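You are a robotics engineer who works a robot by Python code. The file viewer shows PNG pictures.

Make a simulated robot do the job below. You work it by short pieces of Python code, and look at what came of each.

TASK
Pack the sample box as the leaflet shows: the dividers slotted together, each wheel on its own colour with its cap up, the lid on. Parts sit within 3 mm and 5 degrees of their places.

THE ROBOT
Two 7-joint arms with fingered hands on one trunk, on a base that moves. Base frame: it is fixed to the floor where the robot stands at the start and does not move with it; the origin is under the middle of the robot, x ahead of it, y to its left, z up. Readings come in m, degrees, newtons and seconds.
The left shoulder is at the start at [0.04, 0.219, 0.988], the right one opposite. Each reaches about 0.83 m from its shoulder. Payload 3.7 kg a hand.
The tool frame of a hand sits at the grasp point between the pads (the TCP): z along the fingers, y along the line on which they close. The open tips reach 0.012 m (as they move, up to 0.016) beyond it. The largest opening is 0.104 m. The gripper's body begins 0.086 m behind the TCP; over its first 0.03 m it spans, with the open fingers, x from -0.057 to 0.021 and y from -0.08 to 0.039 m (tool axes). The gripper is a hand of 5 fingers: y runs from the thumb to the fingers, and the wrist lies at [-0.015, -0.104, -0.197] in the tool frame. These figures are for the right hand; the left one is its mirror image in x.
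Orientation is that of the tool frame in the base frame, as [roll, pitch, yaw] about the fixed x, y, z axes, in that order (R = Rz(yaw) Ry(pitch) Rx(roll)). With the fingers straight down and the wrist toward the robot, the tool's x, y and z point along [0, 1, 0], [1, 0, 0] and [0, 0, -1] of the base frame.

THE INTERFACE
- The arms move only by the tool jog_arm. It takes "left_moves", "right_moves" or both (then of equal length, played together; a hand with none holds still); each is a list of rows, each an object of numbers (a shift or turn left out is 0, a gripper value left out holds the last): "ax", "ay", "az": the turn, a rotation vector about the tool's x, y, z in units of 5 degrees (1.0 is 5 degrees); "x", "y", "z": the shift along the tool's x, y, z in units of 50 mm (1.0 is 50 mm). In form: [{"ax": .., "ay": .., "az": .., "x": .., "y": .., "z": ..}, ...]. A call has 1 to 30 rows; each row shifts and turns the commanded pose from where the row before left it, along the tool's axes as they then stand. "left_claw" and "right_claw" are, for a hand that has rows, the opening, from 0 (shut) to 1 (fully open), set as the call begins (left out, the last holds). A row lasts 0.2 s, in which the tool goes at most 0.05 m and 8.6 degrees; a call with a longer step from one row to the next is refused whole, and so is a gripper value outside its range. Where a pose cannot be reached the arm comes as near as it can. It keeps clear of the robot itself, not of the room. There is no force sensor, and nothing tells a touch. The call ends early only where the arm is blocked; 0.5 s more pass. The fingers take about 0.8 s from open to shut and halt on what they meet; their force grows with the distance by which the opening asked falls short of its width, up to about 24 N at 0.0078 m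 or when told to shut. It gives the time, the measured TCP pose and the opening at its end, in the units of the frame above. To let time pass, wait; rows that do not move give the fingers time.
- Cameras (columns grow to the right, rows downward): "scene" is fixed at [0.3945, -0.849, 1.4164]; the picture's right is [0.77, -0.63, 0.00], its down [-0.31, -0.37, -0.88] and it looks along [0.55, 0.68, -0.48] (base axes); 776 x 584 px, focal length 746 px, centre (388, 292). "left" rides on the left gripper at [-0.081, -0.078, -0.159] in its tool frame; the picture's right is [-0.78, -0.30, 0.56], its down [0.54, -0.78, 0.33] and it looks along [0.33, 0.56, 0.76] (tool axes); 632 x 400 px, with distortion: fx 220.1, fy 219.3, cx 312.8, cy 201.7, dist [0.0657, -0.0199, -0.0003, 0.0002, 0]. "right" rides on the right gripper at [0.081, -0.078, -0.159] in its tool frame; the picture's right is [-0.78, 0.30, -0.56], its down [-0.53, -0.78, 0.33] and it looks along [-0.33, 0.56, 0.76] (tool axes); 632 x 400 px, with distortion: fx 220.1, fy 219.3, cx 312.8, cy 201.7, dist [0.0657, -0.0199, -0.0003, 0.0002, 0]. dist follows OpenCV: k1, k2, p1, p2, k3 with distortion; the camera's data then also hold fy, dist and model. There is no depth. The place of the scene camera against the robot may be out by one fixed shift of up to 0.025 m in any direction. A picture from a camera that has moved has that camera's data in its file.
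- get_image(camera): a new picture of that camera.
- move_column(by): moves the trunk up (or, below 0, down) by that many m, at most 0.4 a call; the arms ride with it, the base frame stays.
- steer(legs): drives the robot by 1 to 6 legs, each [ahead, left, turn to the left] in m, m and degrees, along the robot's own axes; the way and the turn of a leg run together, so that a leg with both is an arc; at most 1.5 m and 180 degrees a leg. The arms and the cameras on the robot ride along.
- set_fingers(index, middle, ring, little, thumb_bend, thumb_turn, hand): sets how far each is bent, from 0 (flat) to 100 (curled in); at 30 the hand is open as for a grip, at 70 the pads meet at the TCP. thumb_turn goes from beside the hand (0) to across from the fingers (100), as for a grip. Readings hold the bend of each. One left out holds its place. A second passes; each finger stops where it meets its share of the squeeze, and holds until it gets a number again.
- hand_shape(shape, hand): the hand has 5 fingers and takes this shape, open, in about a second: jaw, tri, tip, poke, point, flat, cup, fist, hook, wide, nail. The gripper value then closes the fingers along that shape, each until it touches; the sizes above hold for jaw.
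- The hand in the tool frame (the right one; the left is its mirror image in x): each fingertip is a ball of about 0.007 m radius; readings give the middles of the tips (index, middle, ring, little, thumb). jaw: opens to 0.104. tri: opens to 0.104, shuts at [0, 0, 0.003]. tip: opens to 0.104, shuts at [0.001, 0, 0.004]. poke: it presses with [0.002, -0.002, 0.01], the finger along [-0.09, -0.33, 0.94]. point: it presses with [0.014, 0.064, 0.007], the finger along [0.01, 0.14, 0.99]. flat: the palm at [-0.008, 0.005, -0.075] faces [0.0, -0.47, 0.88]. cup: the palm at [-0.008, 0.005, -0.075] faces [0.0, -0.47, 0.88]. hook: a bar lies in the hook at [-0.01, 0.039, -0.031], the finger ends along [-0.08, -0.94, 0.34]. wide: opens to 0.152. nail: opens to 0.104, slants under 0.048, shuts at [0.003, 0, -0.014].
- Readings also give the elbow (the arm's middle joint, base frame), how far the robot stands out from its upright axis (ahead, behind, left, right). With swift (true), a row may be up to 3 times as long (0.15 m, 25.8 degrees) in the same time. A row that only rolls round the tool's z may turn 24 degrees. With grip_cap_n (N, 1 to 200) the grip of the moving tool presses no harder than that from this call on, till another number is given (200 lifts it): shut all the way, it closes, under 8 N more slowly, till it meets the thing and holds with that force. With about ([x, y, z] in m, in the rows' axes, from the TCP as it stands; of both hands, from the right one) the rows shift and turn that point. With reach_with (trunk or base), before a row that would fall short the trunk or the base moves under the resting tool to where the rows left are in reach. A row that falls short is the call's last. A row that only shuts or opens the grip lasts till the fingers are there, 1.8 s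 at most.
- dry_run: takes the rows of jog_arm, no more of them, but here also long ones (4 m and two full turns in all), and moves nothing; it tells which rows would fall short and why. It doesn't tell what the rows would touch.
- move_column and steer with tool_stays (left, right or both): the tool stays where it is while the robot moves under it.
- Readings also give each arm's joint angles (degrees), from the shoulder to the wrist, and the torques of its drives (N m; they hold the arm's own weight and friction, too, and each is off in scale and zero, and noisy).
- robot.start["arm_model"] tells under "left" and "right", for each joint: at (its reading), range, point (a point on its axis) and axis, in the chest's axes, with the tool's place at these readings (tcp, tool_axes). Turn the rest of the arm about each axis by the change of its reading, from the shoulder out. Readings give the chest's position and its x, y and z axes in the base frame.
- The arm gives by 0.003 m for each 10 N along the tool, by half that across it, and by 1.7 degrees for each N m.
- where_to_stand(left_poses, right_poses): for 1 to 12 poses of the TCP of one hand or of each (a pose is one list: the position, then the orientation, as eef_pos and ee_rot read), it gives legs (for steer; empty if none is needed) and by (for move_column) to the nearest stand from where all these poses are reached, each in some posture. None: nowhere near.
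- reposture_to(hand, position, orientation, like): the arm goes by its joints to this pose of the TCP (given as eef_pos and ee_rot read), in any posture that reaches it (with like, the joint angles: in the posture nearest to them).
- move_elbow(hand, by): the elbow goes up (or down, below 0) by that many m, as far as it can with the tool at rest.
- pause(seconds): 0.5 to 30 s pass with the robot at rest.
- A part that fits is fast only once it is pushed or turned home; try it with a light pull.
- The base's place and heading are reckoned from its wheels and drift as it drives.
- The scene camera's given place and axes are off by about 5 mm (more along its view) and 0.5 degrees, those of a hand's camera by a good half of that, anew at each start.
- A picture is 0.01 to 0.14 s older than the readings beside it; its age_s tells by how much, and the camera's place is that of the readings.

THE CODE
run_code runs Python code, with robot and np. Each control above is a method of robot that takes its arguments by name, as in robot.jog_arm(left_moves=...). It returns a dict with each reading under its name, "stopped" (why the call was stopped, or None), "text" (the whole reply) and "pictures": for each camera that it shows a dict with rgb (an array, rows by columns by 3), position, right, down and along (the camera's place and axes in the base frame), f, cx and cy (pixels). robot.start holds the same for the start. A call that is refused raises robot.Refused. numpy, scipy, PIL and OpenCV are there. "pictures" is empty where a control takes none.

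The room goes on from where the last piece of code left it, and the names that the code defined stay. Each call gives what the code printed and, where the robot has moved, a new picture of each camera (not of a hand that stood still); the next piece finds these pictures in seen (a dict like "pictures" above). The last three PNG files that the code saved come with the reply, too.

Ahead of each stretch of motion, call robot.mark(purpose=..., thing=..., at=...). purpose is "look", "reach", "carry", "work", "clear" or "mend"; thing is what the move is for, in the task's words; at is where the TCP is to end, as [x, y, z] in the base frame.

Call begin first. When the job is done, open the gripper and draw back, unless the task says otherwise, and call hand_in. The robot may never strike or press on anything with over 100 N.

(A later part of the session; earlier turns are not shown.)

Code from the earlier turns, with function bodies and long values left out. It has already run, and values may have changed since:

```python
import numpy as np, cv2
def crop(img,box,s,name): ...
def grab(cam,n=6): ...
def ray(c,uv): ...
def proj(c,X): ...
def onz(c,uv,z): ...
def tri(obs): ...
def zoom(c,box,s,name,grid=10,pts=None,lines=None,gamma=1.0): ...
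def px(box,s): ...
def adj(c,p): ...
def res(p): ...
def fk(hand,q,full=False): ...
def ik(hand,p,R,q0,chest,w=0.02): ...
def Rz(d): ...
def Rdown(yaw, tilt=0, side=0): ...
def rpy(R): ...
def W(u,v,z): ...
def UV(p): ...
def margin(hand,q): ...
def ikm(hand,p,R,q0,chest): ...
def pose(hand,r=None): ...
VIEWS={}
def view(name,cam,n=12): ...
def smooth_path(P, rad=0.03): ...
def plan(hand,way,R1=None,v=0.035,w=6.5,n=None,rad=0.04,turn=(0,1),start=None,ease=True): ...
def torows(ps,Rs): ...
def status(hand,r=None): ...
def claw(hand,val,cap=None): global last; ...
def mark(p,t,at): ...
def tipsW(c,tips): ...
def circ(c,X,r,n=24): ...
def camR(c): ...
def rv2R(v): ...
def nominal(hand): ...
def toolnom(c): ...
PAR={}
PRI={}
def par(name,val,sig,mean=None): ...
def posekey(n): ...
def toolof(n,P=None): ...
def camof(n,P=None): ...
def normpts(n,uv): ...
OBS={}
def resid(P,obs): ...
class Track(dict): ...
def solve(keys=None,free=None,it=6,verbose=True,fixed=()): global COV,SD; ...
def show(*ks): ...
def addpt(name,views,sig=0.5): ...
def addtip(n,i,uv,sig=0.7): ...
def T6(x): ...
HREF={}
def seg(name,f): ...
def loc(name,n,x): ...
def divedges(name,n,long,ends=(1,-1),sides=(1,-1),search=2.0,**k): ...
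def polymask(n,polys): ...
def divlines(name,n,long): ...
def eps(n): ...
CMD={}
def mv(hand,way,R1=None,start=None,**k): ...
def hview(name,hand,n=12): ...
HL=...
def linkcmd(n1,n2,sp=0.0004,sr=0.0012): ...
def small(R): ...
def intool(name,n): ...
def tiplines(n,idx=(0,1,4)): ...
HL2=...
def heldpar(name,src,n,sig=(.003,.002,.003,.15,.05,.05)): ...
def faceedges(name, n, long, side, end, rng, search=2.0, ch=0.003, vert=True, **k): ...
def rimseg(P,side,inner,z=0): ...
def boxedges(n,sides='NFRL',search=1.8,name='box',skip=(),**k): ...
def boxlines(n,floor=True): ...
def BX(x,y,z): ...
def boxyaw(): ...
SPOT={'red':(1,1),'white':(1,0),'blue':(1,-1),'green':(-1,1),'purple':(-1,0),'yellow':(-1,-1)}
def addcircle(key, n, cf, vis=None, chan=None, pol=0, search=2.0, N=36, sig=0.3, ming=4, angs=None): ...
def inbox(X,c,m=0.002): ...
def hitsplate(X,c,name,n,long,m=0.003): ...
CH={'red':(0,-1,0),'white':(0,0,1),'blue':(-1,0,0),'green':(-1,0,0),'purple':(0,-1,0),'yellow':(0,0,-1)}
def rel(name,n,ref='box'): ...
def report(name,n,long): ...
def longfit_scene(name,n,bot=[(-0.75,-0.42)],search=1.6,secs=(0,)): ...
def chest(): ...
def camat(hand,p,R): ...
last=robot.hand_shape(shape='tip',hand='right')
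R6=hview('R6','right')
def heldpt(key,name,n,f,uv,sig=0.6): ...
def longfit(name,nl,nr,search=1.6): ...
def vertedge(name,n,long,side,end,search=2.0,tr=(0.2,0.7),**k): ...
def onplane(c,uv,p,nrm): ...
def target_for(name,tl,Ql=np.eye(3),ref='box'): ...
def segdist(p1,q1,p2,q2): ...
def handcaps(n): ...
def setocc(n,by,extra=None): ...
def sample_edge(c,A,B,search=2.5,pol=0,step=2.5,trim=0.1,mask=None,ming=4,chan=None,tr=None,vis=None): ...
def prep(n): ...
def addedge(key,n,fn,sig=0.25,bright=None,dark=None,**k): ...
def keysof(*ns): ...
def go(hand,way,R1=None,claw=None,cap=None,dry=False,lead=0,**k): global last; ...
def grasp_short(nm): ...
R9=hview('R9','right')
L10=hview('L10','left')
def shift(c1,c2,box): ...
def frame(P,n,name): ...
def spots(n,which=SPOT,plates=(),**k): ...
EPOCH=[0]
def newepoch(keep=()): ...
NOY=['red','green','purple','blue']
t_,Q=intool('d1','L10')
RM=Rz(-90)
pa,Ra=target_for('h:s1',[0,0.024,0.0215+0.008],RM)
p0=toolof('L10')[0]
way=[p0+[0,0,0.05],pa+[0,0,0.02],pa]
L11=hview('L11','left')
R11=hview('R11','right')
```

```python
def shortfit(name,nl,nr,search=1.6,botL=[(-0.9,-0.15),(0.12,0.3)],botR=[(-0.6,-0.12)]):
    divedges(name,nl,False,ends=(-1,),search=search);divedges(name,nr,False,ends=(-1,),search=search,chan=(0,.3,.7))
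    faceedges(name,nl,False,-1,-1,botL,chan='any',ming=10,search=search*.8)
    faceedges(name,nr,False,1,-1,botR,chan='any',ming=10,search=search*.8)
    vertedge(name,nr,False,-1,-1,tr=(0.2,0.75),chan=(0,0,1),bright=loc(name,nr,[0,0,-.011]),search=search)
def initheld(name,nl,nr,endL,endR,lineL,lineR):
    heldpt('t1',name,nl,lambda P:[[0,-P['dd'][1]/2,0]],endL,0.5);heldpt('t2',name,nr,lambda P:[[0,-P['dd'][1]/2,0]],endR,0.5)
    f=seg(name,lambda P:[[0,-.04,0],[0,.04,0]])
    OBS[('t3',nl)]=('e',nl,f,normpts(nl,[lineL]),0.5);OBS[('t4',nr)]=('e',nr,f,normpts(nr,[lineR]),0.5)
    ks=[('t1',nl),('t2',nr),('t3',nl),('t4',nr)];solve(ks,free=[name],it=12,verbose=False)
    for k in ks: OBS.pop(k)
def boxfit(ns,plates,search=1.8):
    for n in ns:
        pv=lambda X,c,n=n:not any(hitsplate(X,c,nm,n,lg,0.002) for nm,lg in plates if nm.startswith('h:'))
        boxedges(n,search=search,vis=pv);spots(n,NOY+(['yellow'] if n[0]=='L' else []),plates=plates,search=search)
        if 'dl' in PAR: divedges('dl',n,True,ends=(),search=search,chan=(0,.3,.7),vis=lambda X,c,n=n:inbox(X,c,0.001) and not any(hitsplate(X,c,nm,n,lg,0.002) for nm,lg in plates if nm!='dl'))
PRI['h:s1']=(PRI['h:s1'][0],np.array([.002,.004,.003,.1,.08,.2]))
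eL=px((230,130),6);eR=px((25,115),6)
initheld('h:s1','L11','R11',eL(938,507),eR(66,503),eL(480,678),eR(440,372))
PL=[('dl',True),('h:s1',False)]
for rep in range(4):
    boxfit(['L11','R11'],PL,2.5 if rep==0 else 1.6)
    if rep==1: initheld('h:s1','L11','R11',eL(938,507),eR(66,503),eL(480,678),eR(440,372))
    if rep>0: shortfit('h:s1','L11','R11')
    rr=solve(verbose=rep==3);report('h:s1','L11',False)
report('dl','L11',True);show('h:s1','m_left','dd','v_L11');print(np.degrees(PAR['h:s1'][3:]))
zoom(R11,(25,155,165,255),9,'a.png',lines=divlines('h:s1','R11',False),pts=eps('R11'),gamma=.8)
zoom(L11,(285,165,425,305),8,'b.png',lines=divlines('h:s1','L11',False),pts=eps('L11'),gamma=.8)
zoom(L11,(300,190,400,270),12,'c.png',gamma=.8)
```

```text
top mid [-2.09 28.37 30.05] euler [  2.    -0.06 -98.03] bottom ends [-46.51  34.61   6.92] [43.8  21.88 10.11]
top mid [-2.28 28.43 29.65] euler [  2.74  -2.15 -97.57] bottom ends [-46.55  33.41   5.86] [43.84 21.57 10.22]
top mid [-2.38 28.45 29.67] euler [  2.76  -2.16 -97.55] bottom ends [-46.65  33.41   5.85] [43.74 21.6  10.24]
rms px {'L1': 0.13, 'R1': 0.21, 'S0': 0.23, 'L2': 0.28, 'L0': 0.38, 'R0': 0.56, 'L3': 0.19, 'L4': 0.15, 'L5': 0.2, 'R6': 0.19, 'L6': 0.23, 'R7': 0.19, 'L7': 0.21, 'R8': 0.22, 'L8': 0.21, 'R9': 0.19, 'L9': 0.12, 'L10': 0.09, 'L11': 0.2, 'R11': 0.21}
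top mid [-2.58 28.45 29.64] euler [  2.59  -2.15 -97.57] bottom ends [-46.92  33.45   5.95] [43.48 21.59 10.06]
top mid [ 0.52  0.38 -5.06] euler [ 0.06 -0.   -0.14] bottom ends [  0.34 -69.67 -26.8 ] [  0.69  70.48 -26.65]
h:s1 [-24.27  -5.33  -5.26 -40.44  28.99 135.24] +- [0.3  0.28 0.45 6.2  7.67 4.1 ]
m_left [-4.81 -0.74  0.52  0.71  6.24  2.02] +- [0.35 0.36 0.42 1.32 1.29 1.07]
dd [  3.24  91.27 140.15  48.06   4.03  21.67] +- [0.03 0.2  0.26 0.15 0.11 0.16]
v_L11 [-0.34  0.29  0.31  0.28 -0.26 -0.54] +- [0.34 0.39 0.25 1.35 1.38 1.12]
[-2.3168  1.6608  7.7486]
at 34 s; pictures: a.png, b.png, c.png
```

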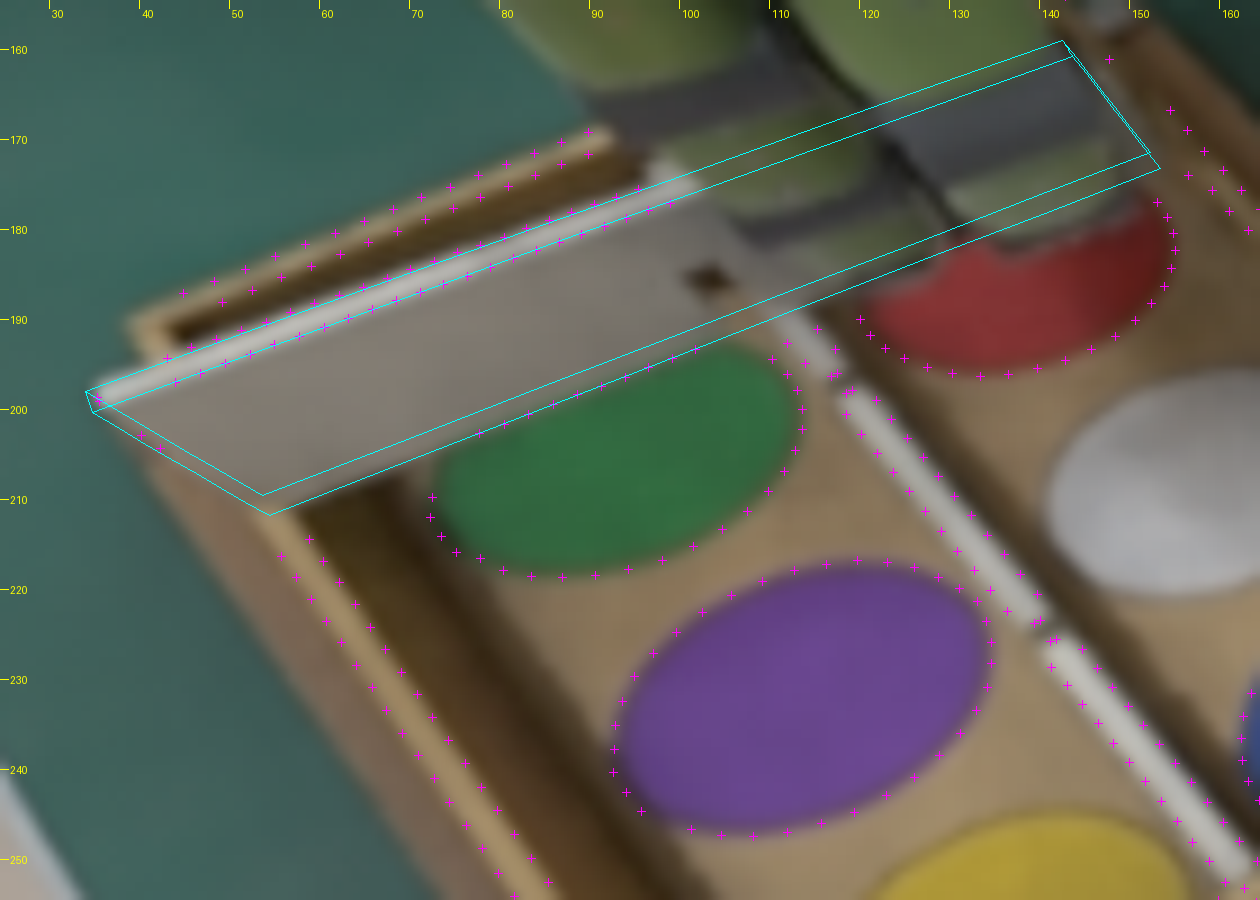

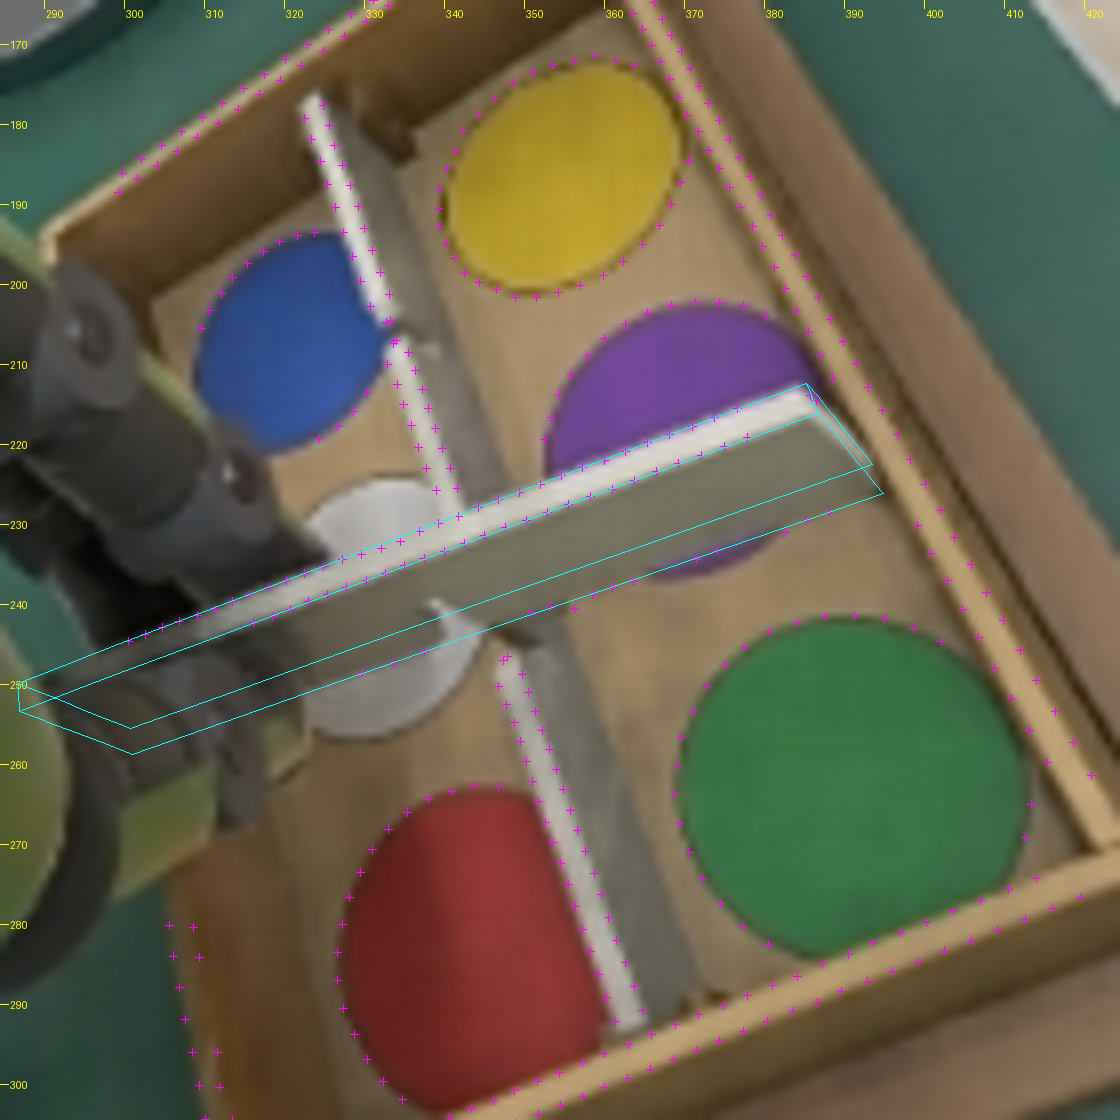

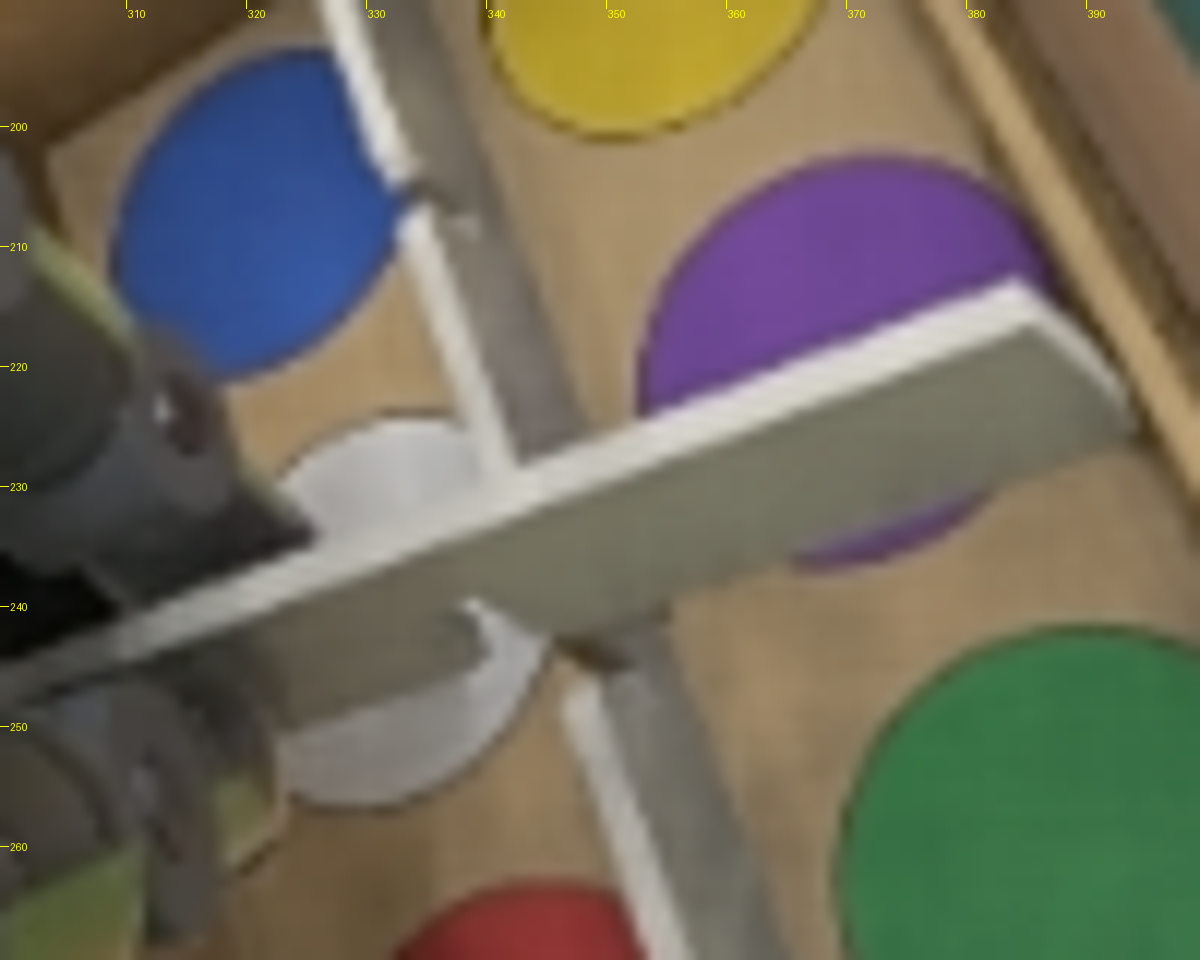

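```python
def slotpos(j):
    t_,Q=rel('dl','L11');return t_+Q@[0,j*PAR['dd'][3]/2,0]
sp_=slotpos(1);print(sp_)
h=PAR['dd'][5]
pa,Ra=target_for('h:s1',[sp_[0]*0.7,sp_[1],h+0.005],RM);pb_,_=target_for('h:s1',[sp_[0]*0.7,sp_[1],h-0.0005],RM)
mark('carry','short divider',pb_)
mv('left',[pa,pb_],Ra,start=toolof('L11'),v=0.004,w=4,rad=0.002,turn=(0,0.5))
print(last['left_fingertips'])
def pairviews(i,iprev):
    a_=hview('L%d'%i,'left');b_=hview('R%d'%i,'right');b_['with']='L%d'%i;linkcmd('R%d'%iprev,'R%d'%i,0.0003,0.0005)
    polymask('L%d'%i,[HL2]);setocc('R%d'%i,['L%d'%i]);return a_,b_
def slotlines(name,n):
    t,h=PAR['dd'][0],PAR['dd'][5];c=camof(n)
    return [proj(c,loc(name,n,[[x,-.004,-h],[x,-.002,-h+.003],[x,-.002,-h/2],[x,.002,-h/2],[x,.002,-h+.003],[x,.004,-h]])) for x in(-t/2,t/2)]
L12,R12=pairviews(12,11)
HREF['h:s1b']=HREF['h:s1'];par('h:s1b',PAR['h:s1'],(.001,.001,.001,.04,.03,.04))
PL=[('dl',True),('h:s1b',False)]
for rep in range(4):
    boxfit(['L12','R12'],PL,2.2 if rep==0 else 1.6)
    if rep>0: shortfit('h:s1b','L12','R12',search=2.5 if rep==1 else 1.6)
    rr=solve(keysof('L12','R12'),free=['h:s1b','v_L12','v_R12'],verbose=rep==3);report('h:s1b','L12',False)
show('h:s1','h:s1b')
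zoom(R12,(35,160,175,260),9,'a.png',lines=divlines('h:s1b','R12',False)+slotlines('h:s1b','R12'),pts=eps('R12'),gamma=.8)
zoom(L12,(295,185,415,285),10,'b.png',lines=divlines('h:s1b','L12',False)+slotlines('h:s1b','L12'),pts=eps('L12'),gamma=.8)
zoom(L12,(295,185,415,285),10,'c.png',gamma=.8)
```

```text
[ 0.0006  0.0244 -0.005 ]
left stopped: None t 36.2 pos [ 1.0279 -0.0168  0.8446] uv [0.0265 0.0181 0.8446] rot [175.7, 2.3, -4.4] gap 0.0 q [56.4, 25.1, -64.1, 93.4, 86.4, -68.2, -38.2]
  rows 5 err mm [ 0.6  1.1 -0.1] rot err [ 0.05 -0.26 -0.18]
[[-0.0077, 0.0031, 0.0044], [0.0091, 0.0067, 0.0039], [0.0243, -0.0036, -0.0643], [0.0367, -0.0049, -0.0707], [0.0007, -0.008, 0.0032]]
view L12 read - cmd mm [ 0.99  0.94 -0.34] deg [ 0.07 -0.31 -0.15]
view R12 read - cmd mm [-0.5   1.07  1.33] deg [ 0.09 -0.01 -0.25]
top mid [ 0.25 25.27 20.9 ] euler [  0.3    0.1  -90.22] bottom ends [-45.27  25.49  -1.01] [46.   25.14 -0.53]
top mid [ 0.52 25.09 20.61] euler [ -0.28   1.5  -90.17] bottom ends [-45.22  25.79  -0.83] [46.05 25.53 -1.27]
top mid [ 0.84 25.1  20.7 ] euler [ -0.02   1.16 -90.16] bottom ends [-44.8   25.66  -0.95] [46.46 25.41 -0.98]
rms px {'L12': 0.25, 'R12': 0.2}
top mid [ 0.71 25.14 20.61] euler [ -0.33   1.24 -90.  ] bottom ends [-45.05  25.6   -0.79] [46.21 25.62 -1.32]
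h:s1 [-24.27  -5.33  -5.26 -40.44  28.99 135.24] +- 
h:s1b [-23.86  -5.15  -5.05 -19.37  20.72 129.9 ] +- [0.16 0.13 0.23 6.9  7.47 4.41]
at 36 s; pictures: scene, left, a.png, b.png, c.png
```

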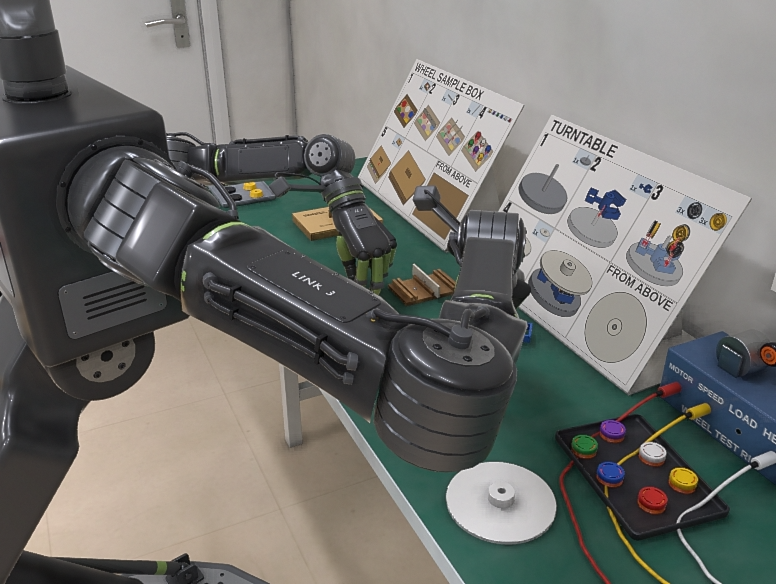

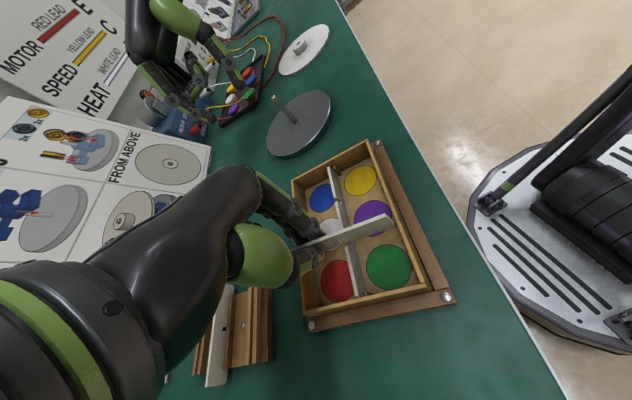

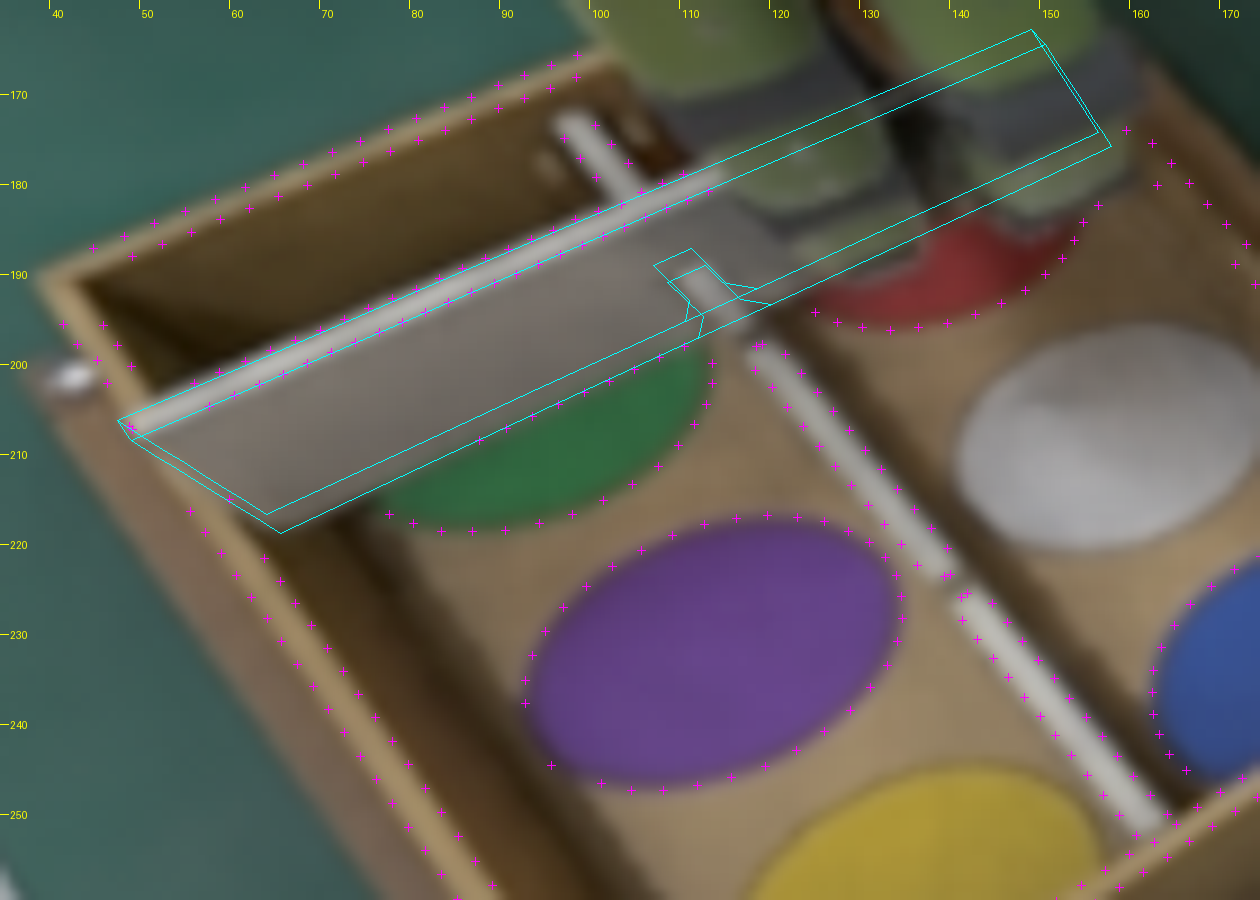

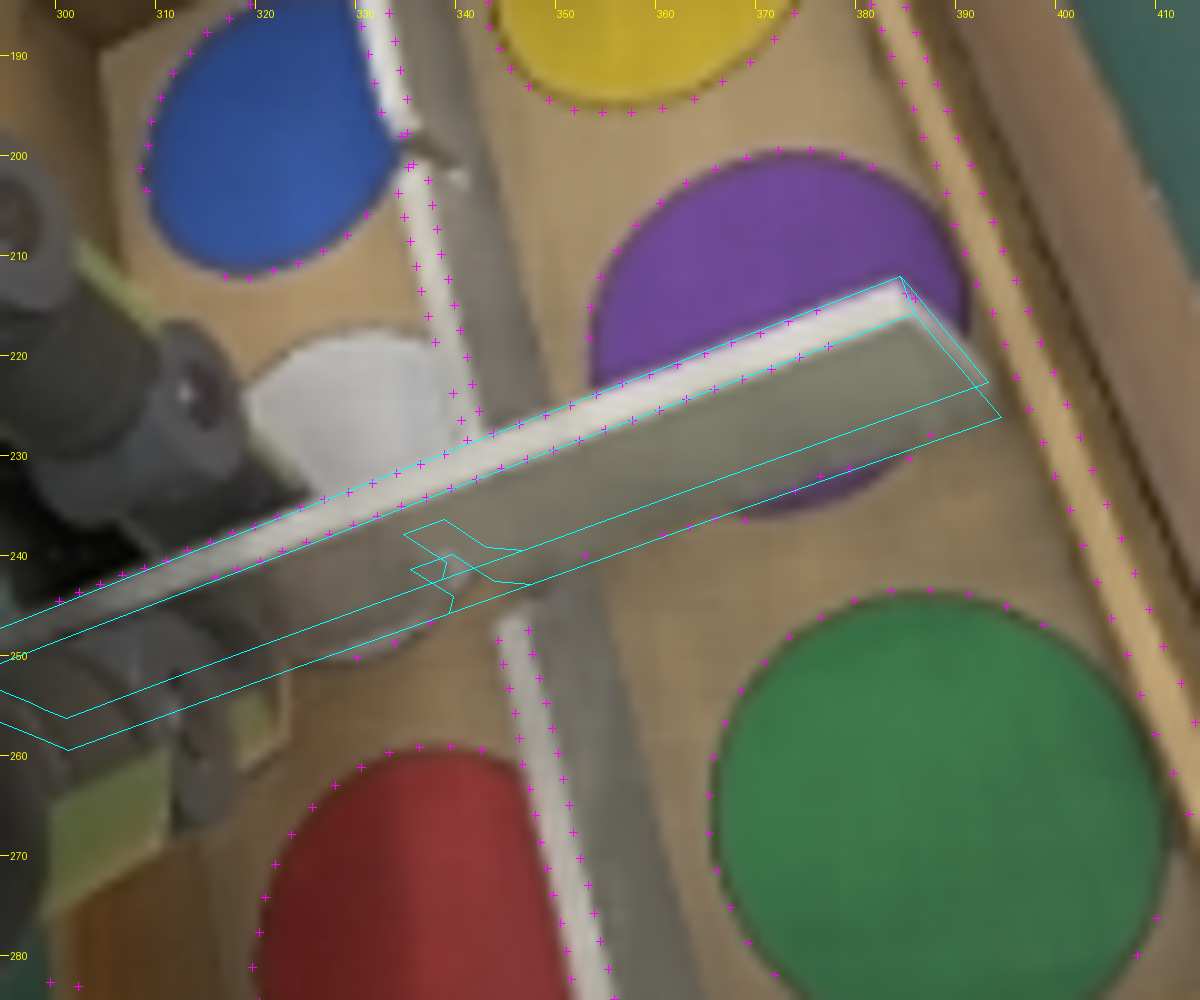

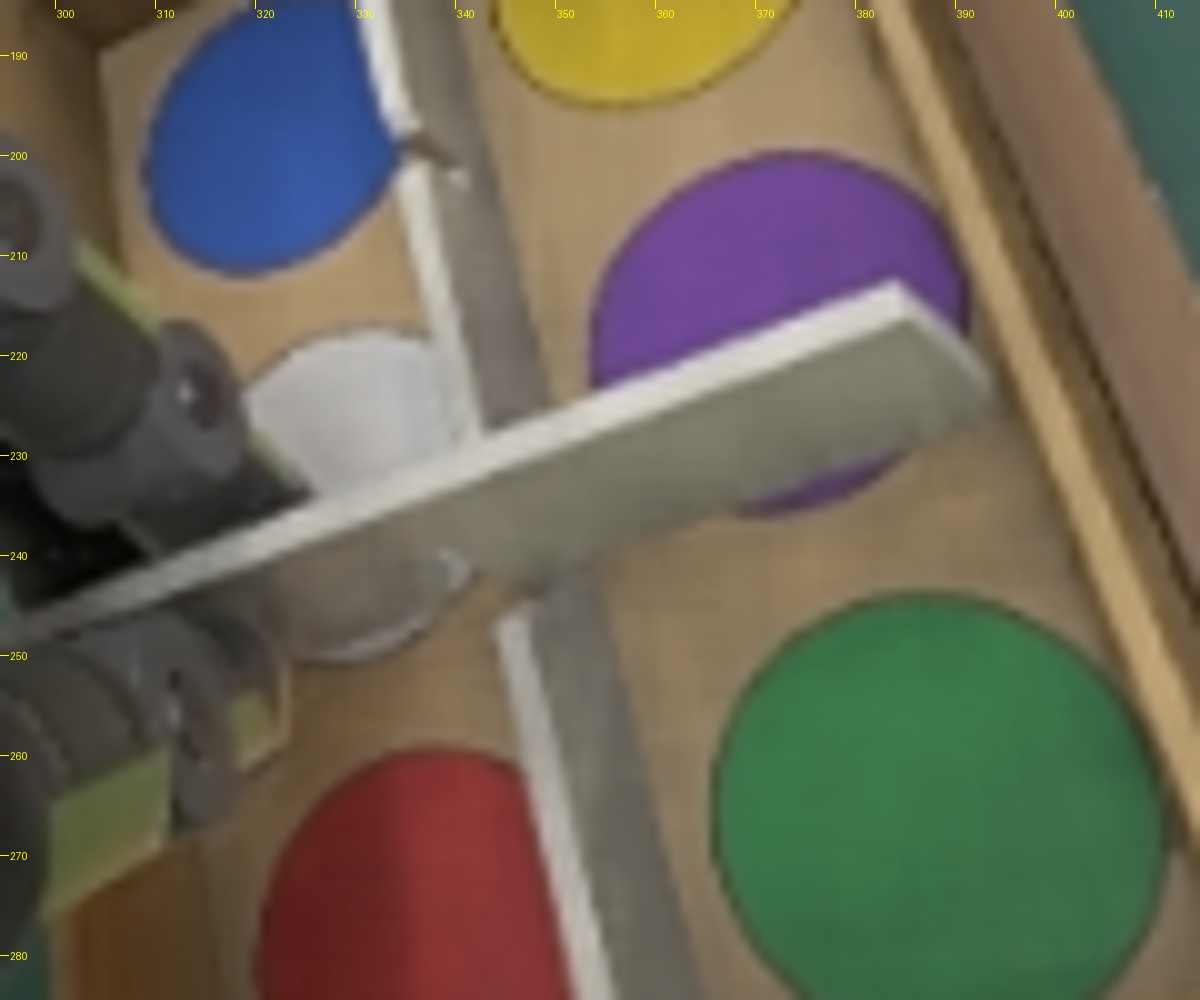

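```python
pa,Ra=target_for('h:s1b',[0.0005,sp_[1],0.018],RM);pb_,_=target_for('h:s1b',[0.0005,sp_[1],0.0095],RM)
mark('carry','short divider',pb_)
mv('left',[pa,pb_],Ra,start=toolof('L12'),v=0.004,w=4,rad=0.002,turn=(0,0.4))
print(last['left_fingertips'])
L13,R13=pairviews(13,12)
HREF['h:s1c']=HREF['h:s1'];par('h:s1c',PAR['h:s1b'],(.001,.001,.001,.03,.03,.03))
PL=[('dl',True),('h:s1c',False)]
def shortfit(name,nl,nr,search=1.6,botL=[(-0.85,-0.3)],botR=[(-0.6,-0.15)]):
    vis=lambda X,c:inbox(X,c,0.001) or (X-T6(PAR['box'])[0])[2]>0
    divedges(name,nl,False,ends=(-1,),search=search,vis=vis);divedges(name,nr,False,ends=(-1,),search=search,chan=(0,.3,.7),vis=vis)
    faceedges(name,nl,False,-1,-1,botL,chan='any',ming=10,search=search*.8,vis=vis)
    faceedges(name,nr,False,1,-1,botR,chan='any',ming=10,search=search*.8,vis=vis)
for rep in range(4):
    boxfit(['L13','R13'],PL,2.2 if rep==0 else 1.6)
    if rep>0: shortfit('h:s1c','L13','R13',search=2.2 if rep==1 else 1.6)
    rr=solve(keysof('L13','R13'),free=['h:s1c','v_L13','v_R13'],verbose=rep==3);report('h:s1c','L13',False)
show('h:s1b','h:s1c')
zoom(R13,(45,160,175,260),9,'a.png',lines=divlines('h:s1c','R13',False)+divlines('dl','R13',True),gamma=.8)
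zoom(L13,(295,185,415,285),10,'b.png',lines=divlines('h:s1c','L13',False)+divlines('dl','L13',True),gamma=.8)
zoom(L13,(295,185,415,285),10,'c.png',gamma=.8)
```

```text
left stopped: None t 37.1 pos [ 1.0279 -0.0178  0.834 ] uv [0.0267 0.0172 0.834 ] rot [174.5, 2.1, -4.4] gap 0.0 q [54.6, 25.4, -63.9, 92.8, 86.5, -66.6, -40.3]
  rows 4 err mm [1.1 0.2 0.4] rot err [ 0.06 -0.04  0.09]
[[-0.0077, 0.0031, 0.0044], [0.0096, 0.0067, 0.0052], [0.0243, -0.0036, -0.0643], [0.0367, -0.0049, -0.0707], [0.0007, -0.008, 0.0032]]
view L13 read - cmd mm [0.83 0.87 0.53] deg [ 0.05 -0.09  0.14]
view R13 read - cmd mm [-0.53  1.25  1.25] deg [ 0.12  0.06 -0.17]
top mid [ 0.01 24.95  9.27] euler [  0.1    0.13 -90.06] bottom ends [-45.59  25.04 -12.47] [ 45.68  24.94 -12.32]
top mid [-0.18 24.75  9.85] euler [ -1.52  -0.24 -90.37] bottom ends [-46.37  24.97 -10.61] [ 44.86  24.36 -13.02]
top mid [ 0.38 24.75  9.83] euler [ -1.47  -0.24 -90.37] bottom ends [-45.8   24.96 -10.65] [ 45.44  24.36 -13.  ]
rms px {'L13': 0.25, 'R13': 0.22}
top mid [ 0.54 24.77  9.85] euler [ -1.33  -0.23 -90.31] bottom ends [-45.59  24.94 -10.75] [ 45.66  24.44 -12.87]
h:s1b [-23.86  -5.15  -5.05 -19.37  20.72 129.9 ] +- 
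h:s1c [-23.43  -4.85  -5.66 -22.81  -4.85 131.41] +- [0.16 0.12 0.23 6.96 7.47 4.34]
at 37 s; pictures: scene, left, a.png, b.png, c.png
```

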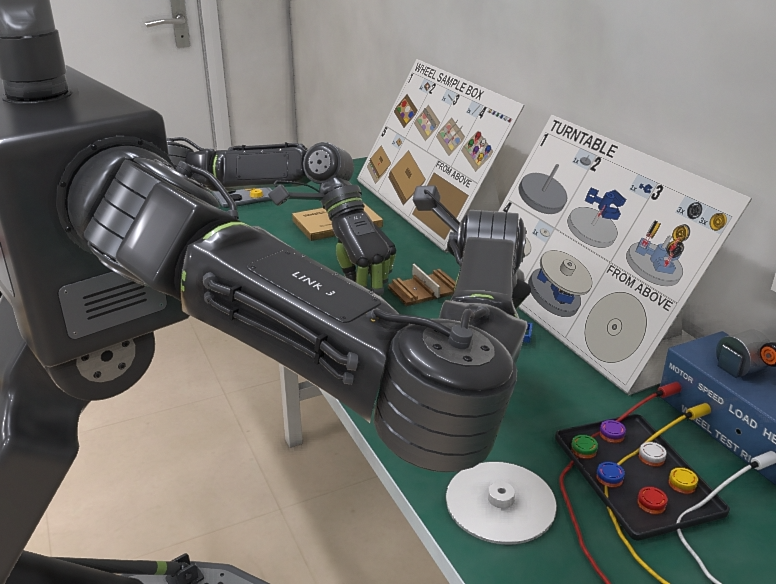

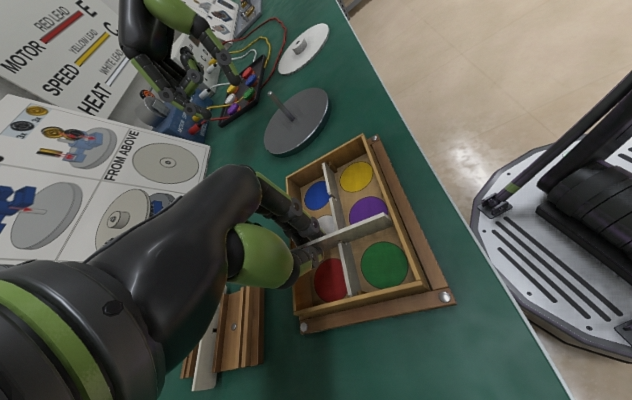

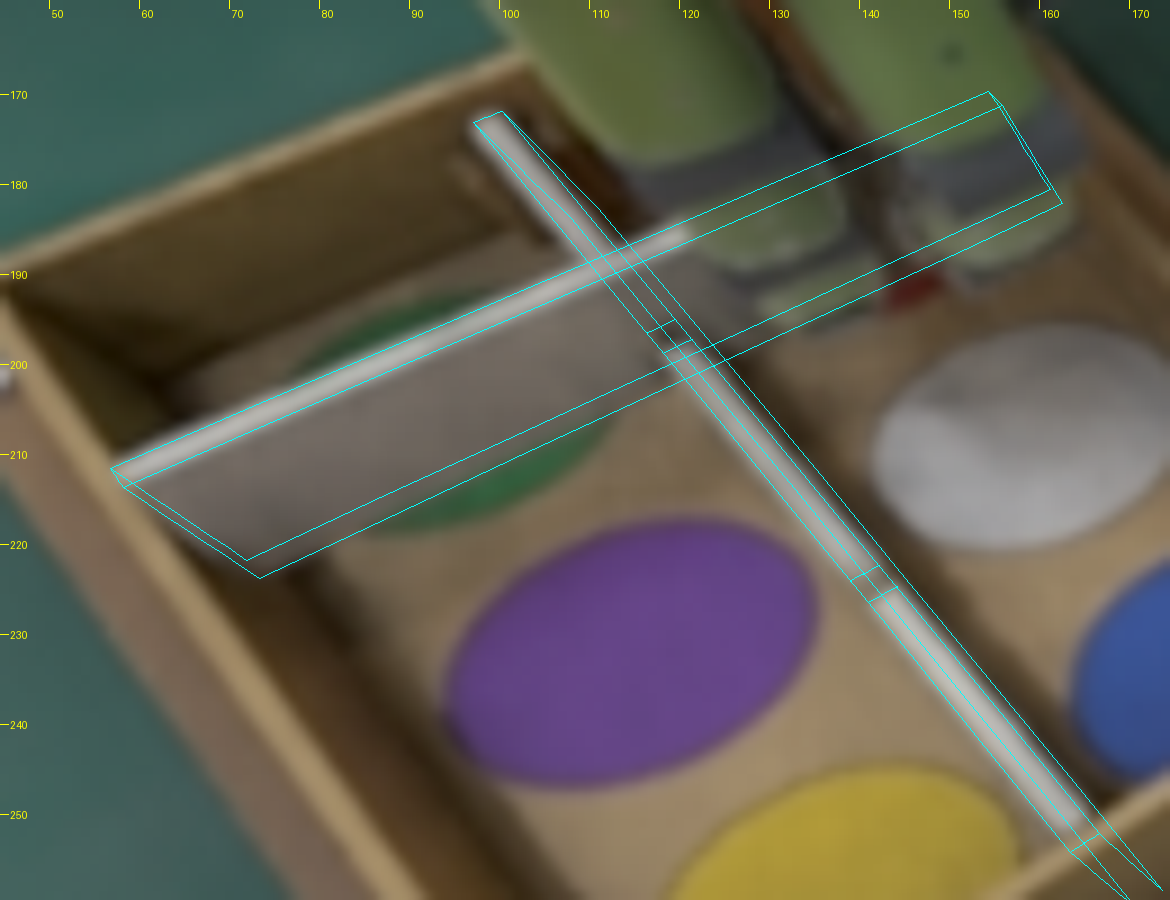

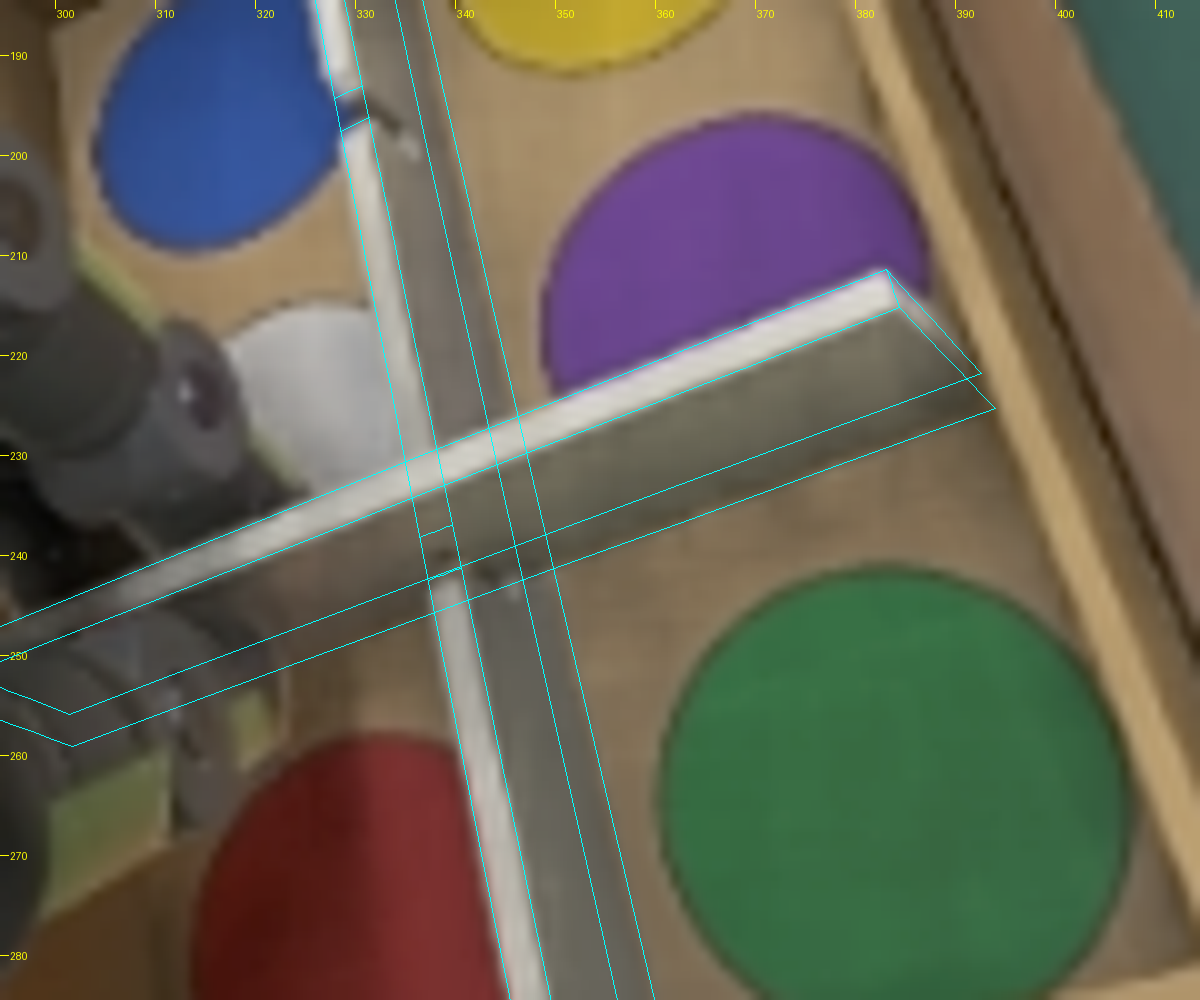

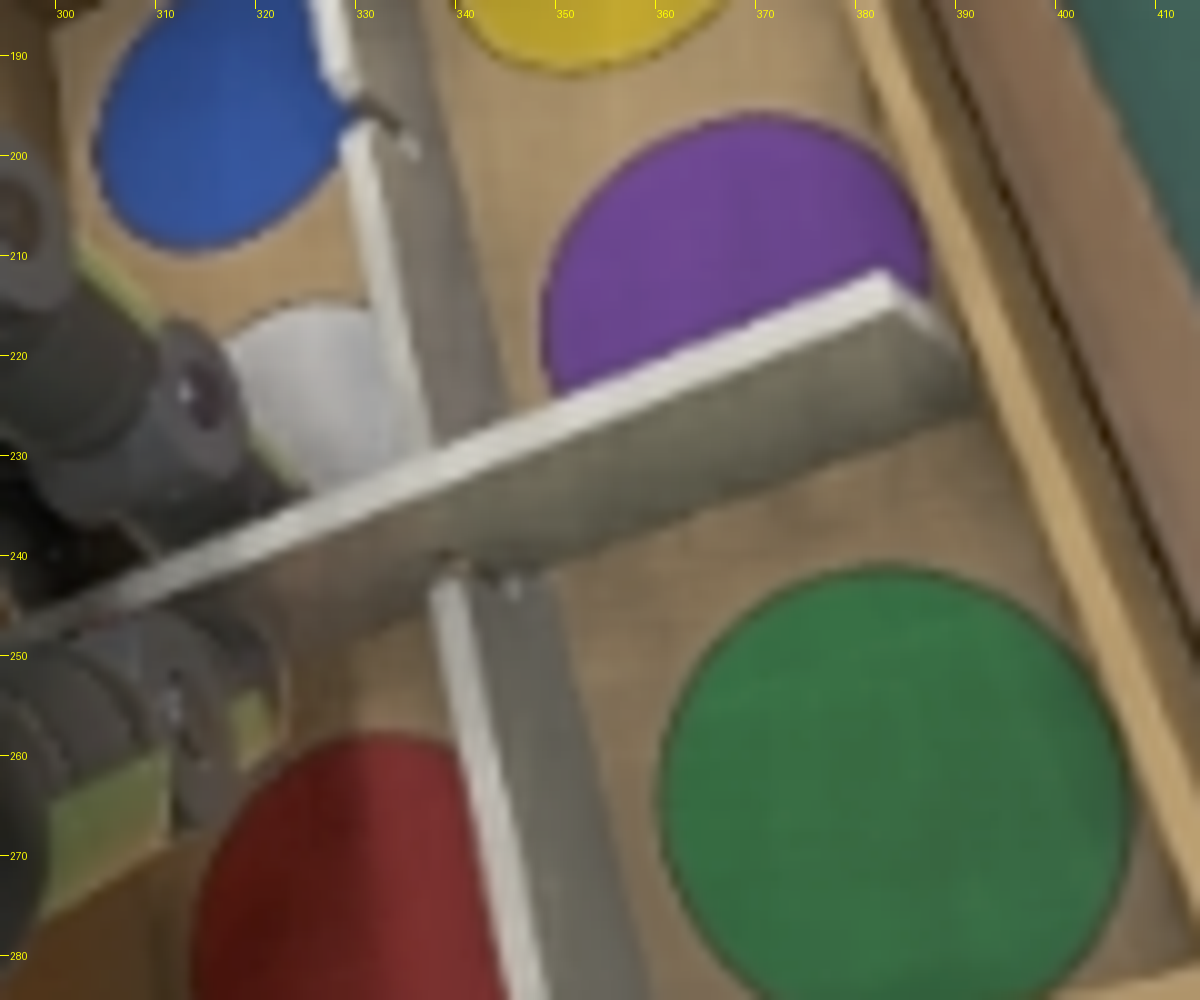

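```python
h=PAR['dd'][5];D=PAR['bd'][3]
pa,Ra=target_for('h:s1c',[0.0003,0.0243,0.0075],RM);pb_,_=target_for('h:s1c',[0.0003,0.0243,h-D-0.0004],RM)
mark('work','short divider',pb_)
mv('left',[pa,pb_],Ra,start=toolof('L13'),v=0.003,w=4,rad=0.001,turn=(0,0.4))
print(last['left_fingertips'],last['left_joint torques'])
L14,R14=pairviews(14,13)
HREF['h:s1d']=HREF['h:s1'];par('h:s1d',PAR['h:s1c'],(.001,.001,.003,.03,.08,.03))
zoom(R14,(45,160,195,280),8,'a.png',lines=divlines('h:s1d','R14',False),gamma=.8)
zoom(L14,(275,165,425,305),8,'b.png',gamma=.8)
```

```text
left stopped: None t 38.6 pos [ 1.0271 -0.0175  0.8201] uv [0.0259 0.0173 0.8201] rot [174.4, 1.2, -3.8] gap 0.0 q [53.2, 25.6, -64.4, 92.9, 84.8, -64.8, -40.8]
  rows 7 err mm [0.8 0.1 0.1] rot err [-0.23  0.48  0.46]
[[-0.0077, 0.0031, 0.0044], [0.0096, 0.0067, 0.0052], [0.0243, -0.0036, -0.0643], [0.0367, -0.0049, -0.0707], [0.0007, -0.008, 0.0032]] [11.8, -0.68, 5.5, 5.1, 0.29, 0.63, 0.04]
view L14 read - cmd mm [ 0.47 -0.06  0.76] deg [-0.17  0.49  0.46]
view R14 read - cmd mm [-0.6   1.1   1.43] deg [ 0.09 -0.01 -0.25]
at 39 s; pictures: scene, left, a.png, b.png
```

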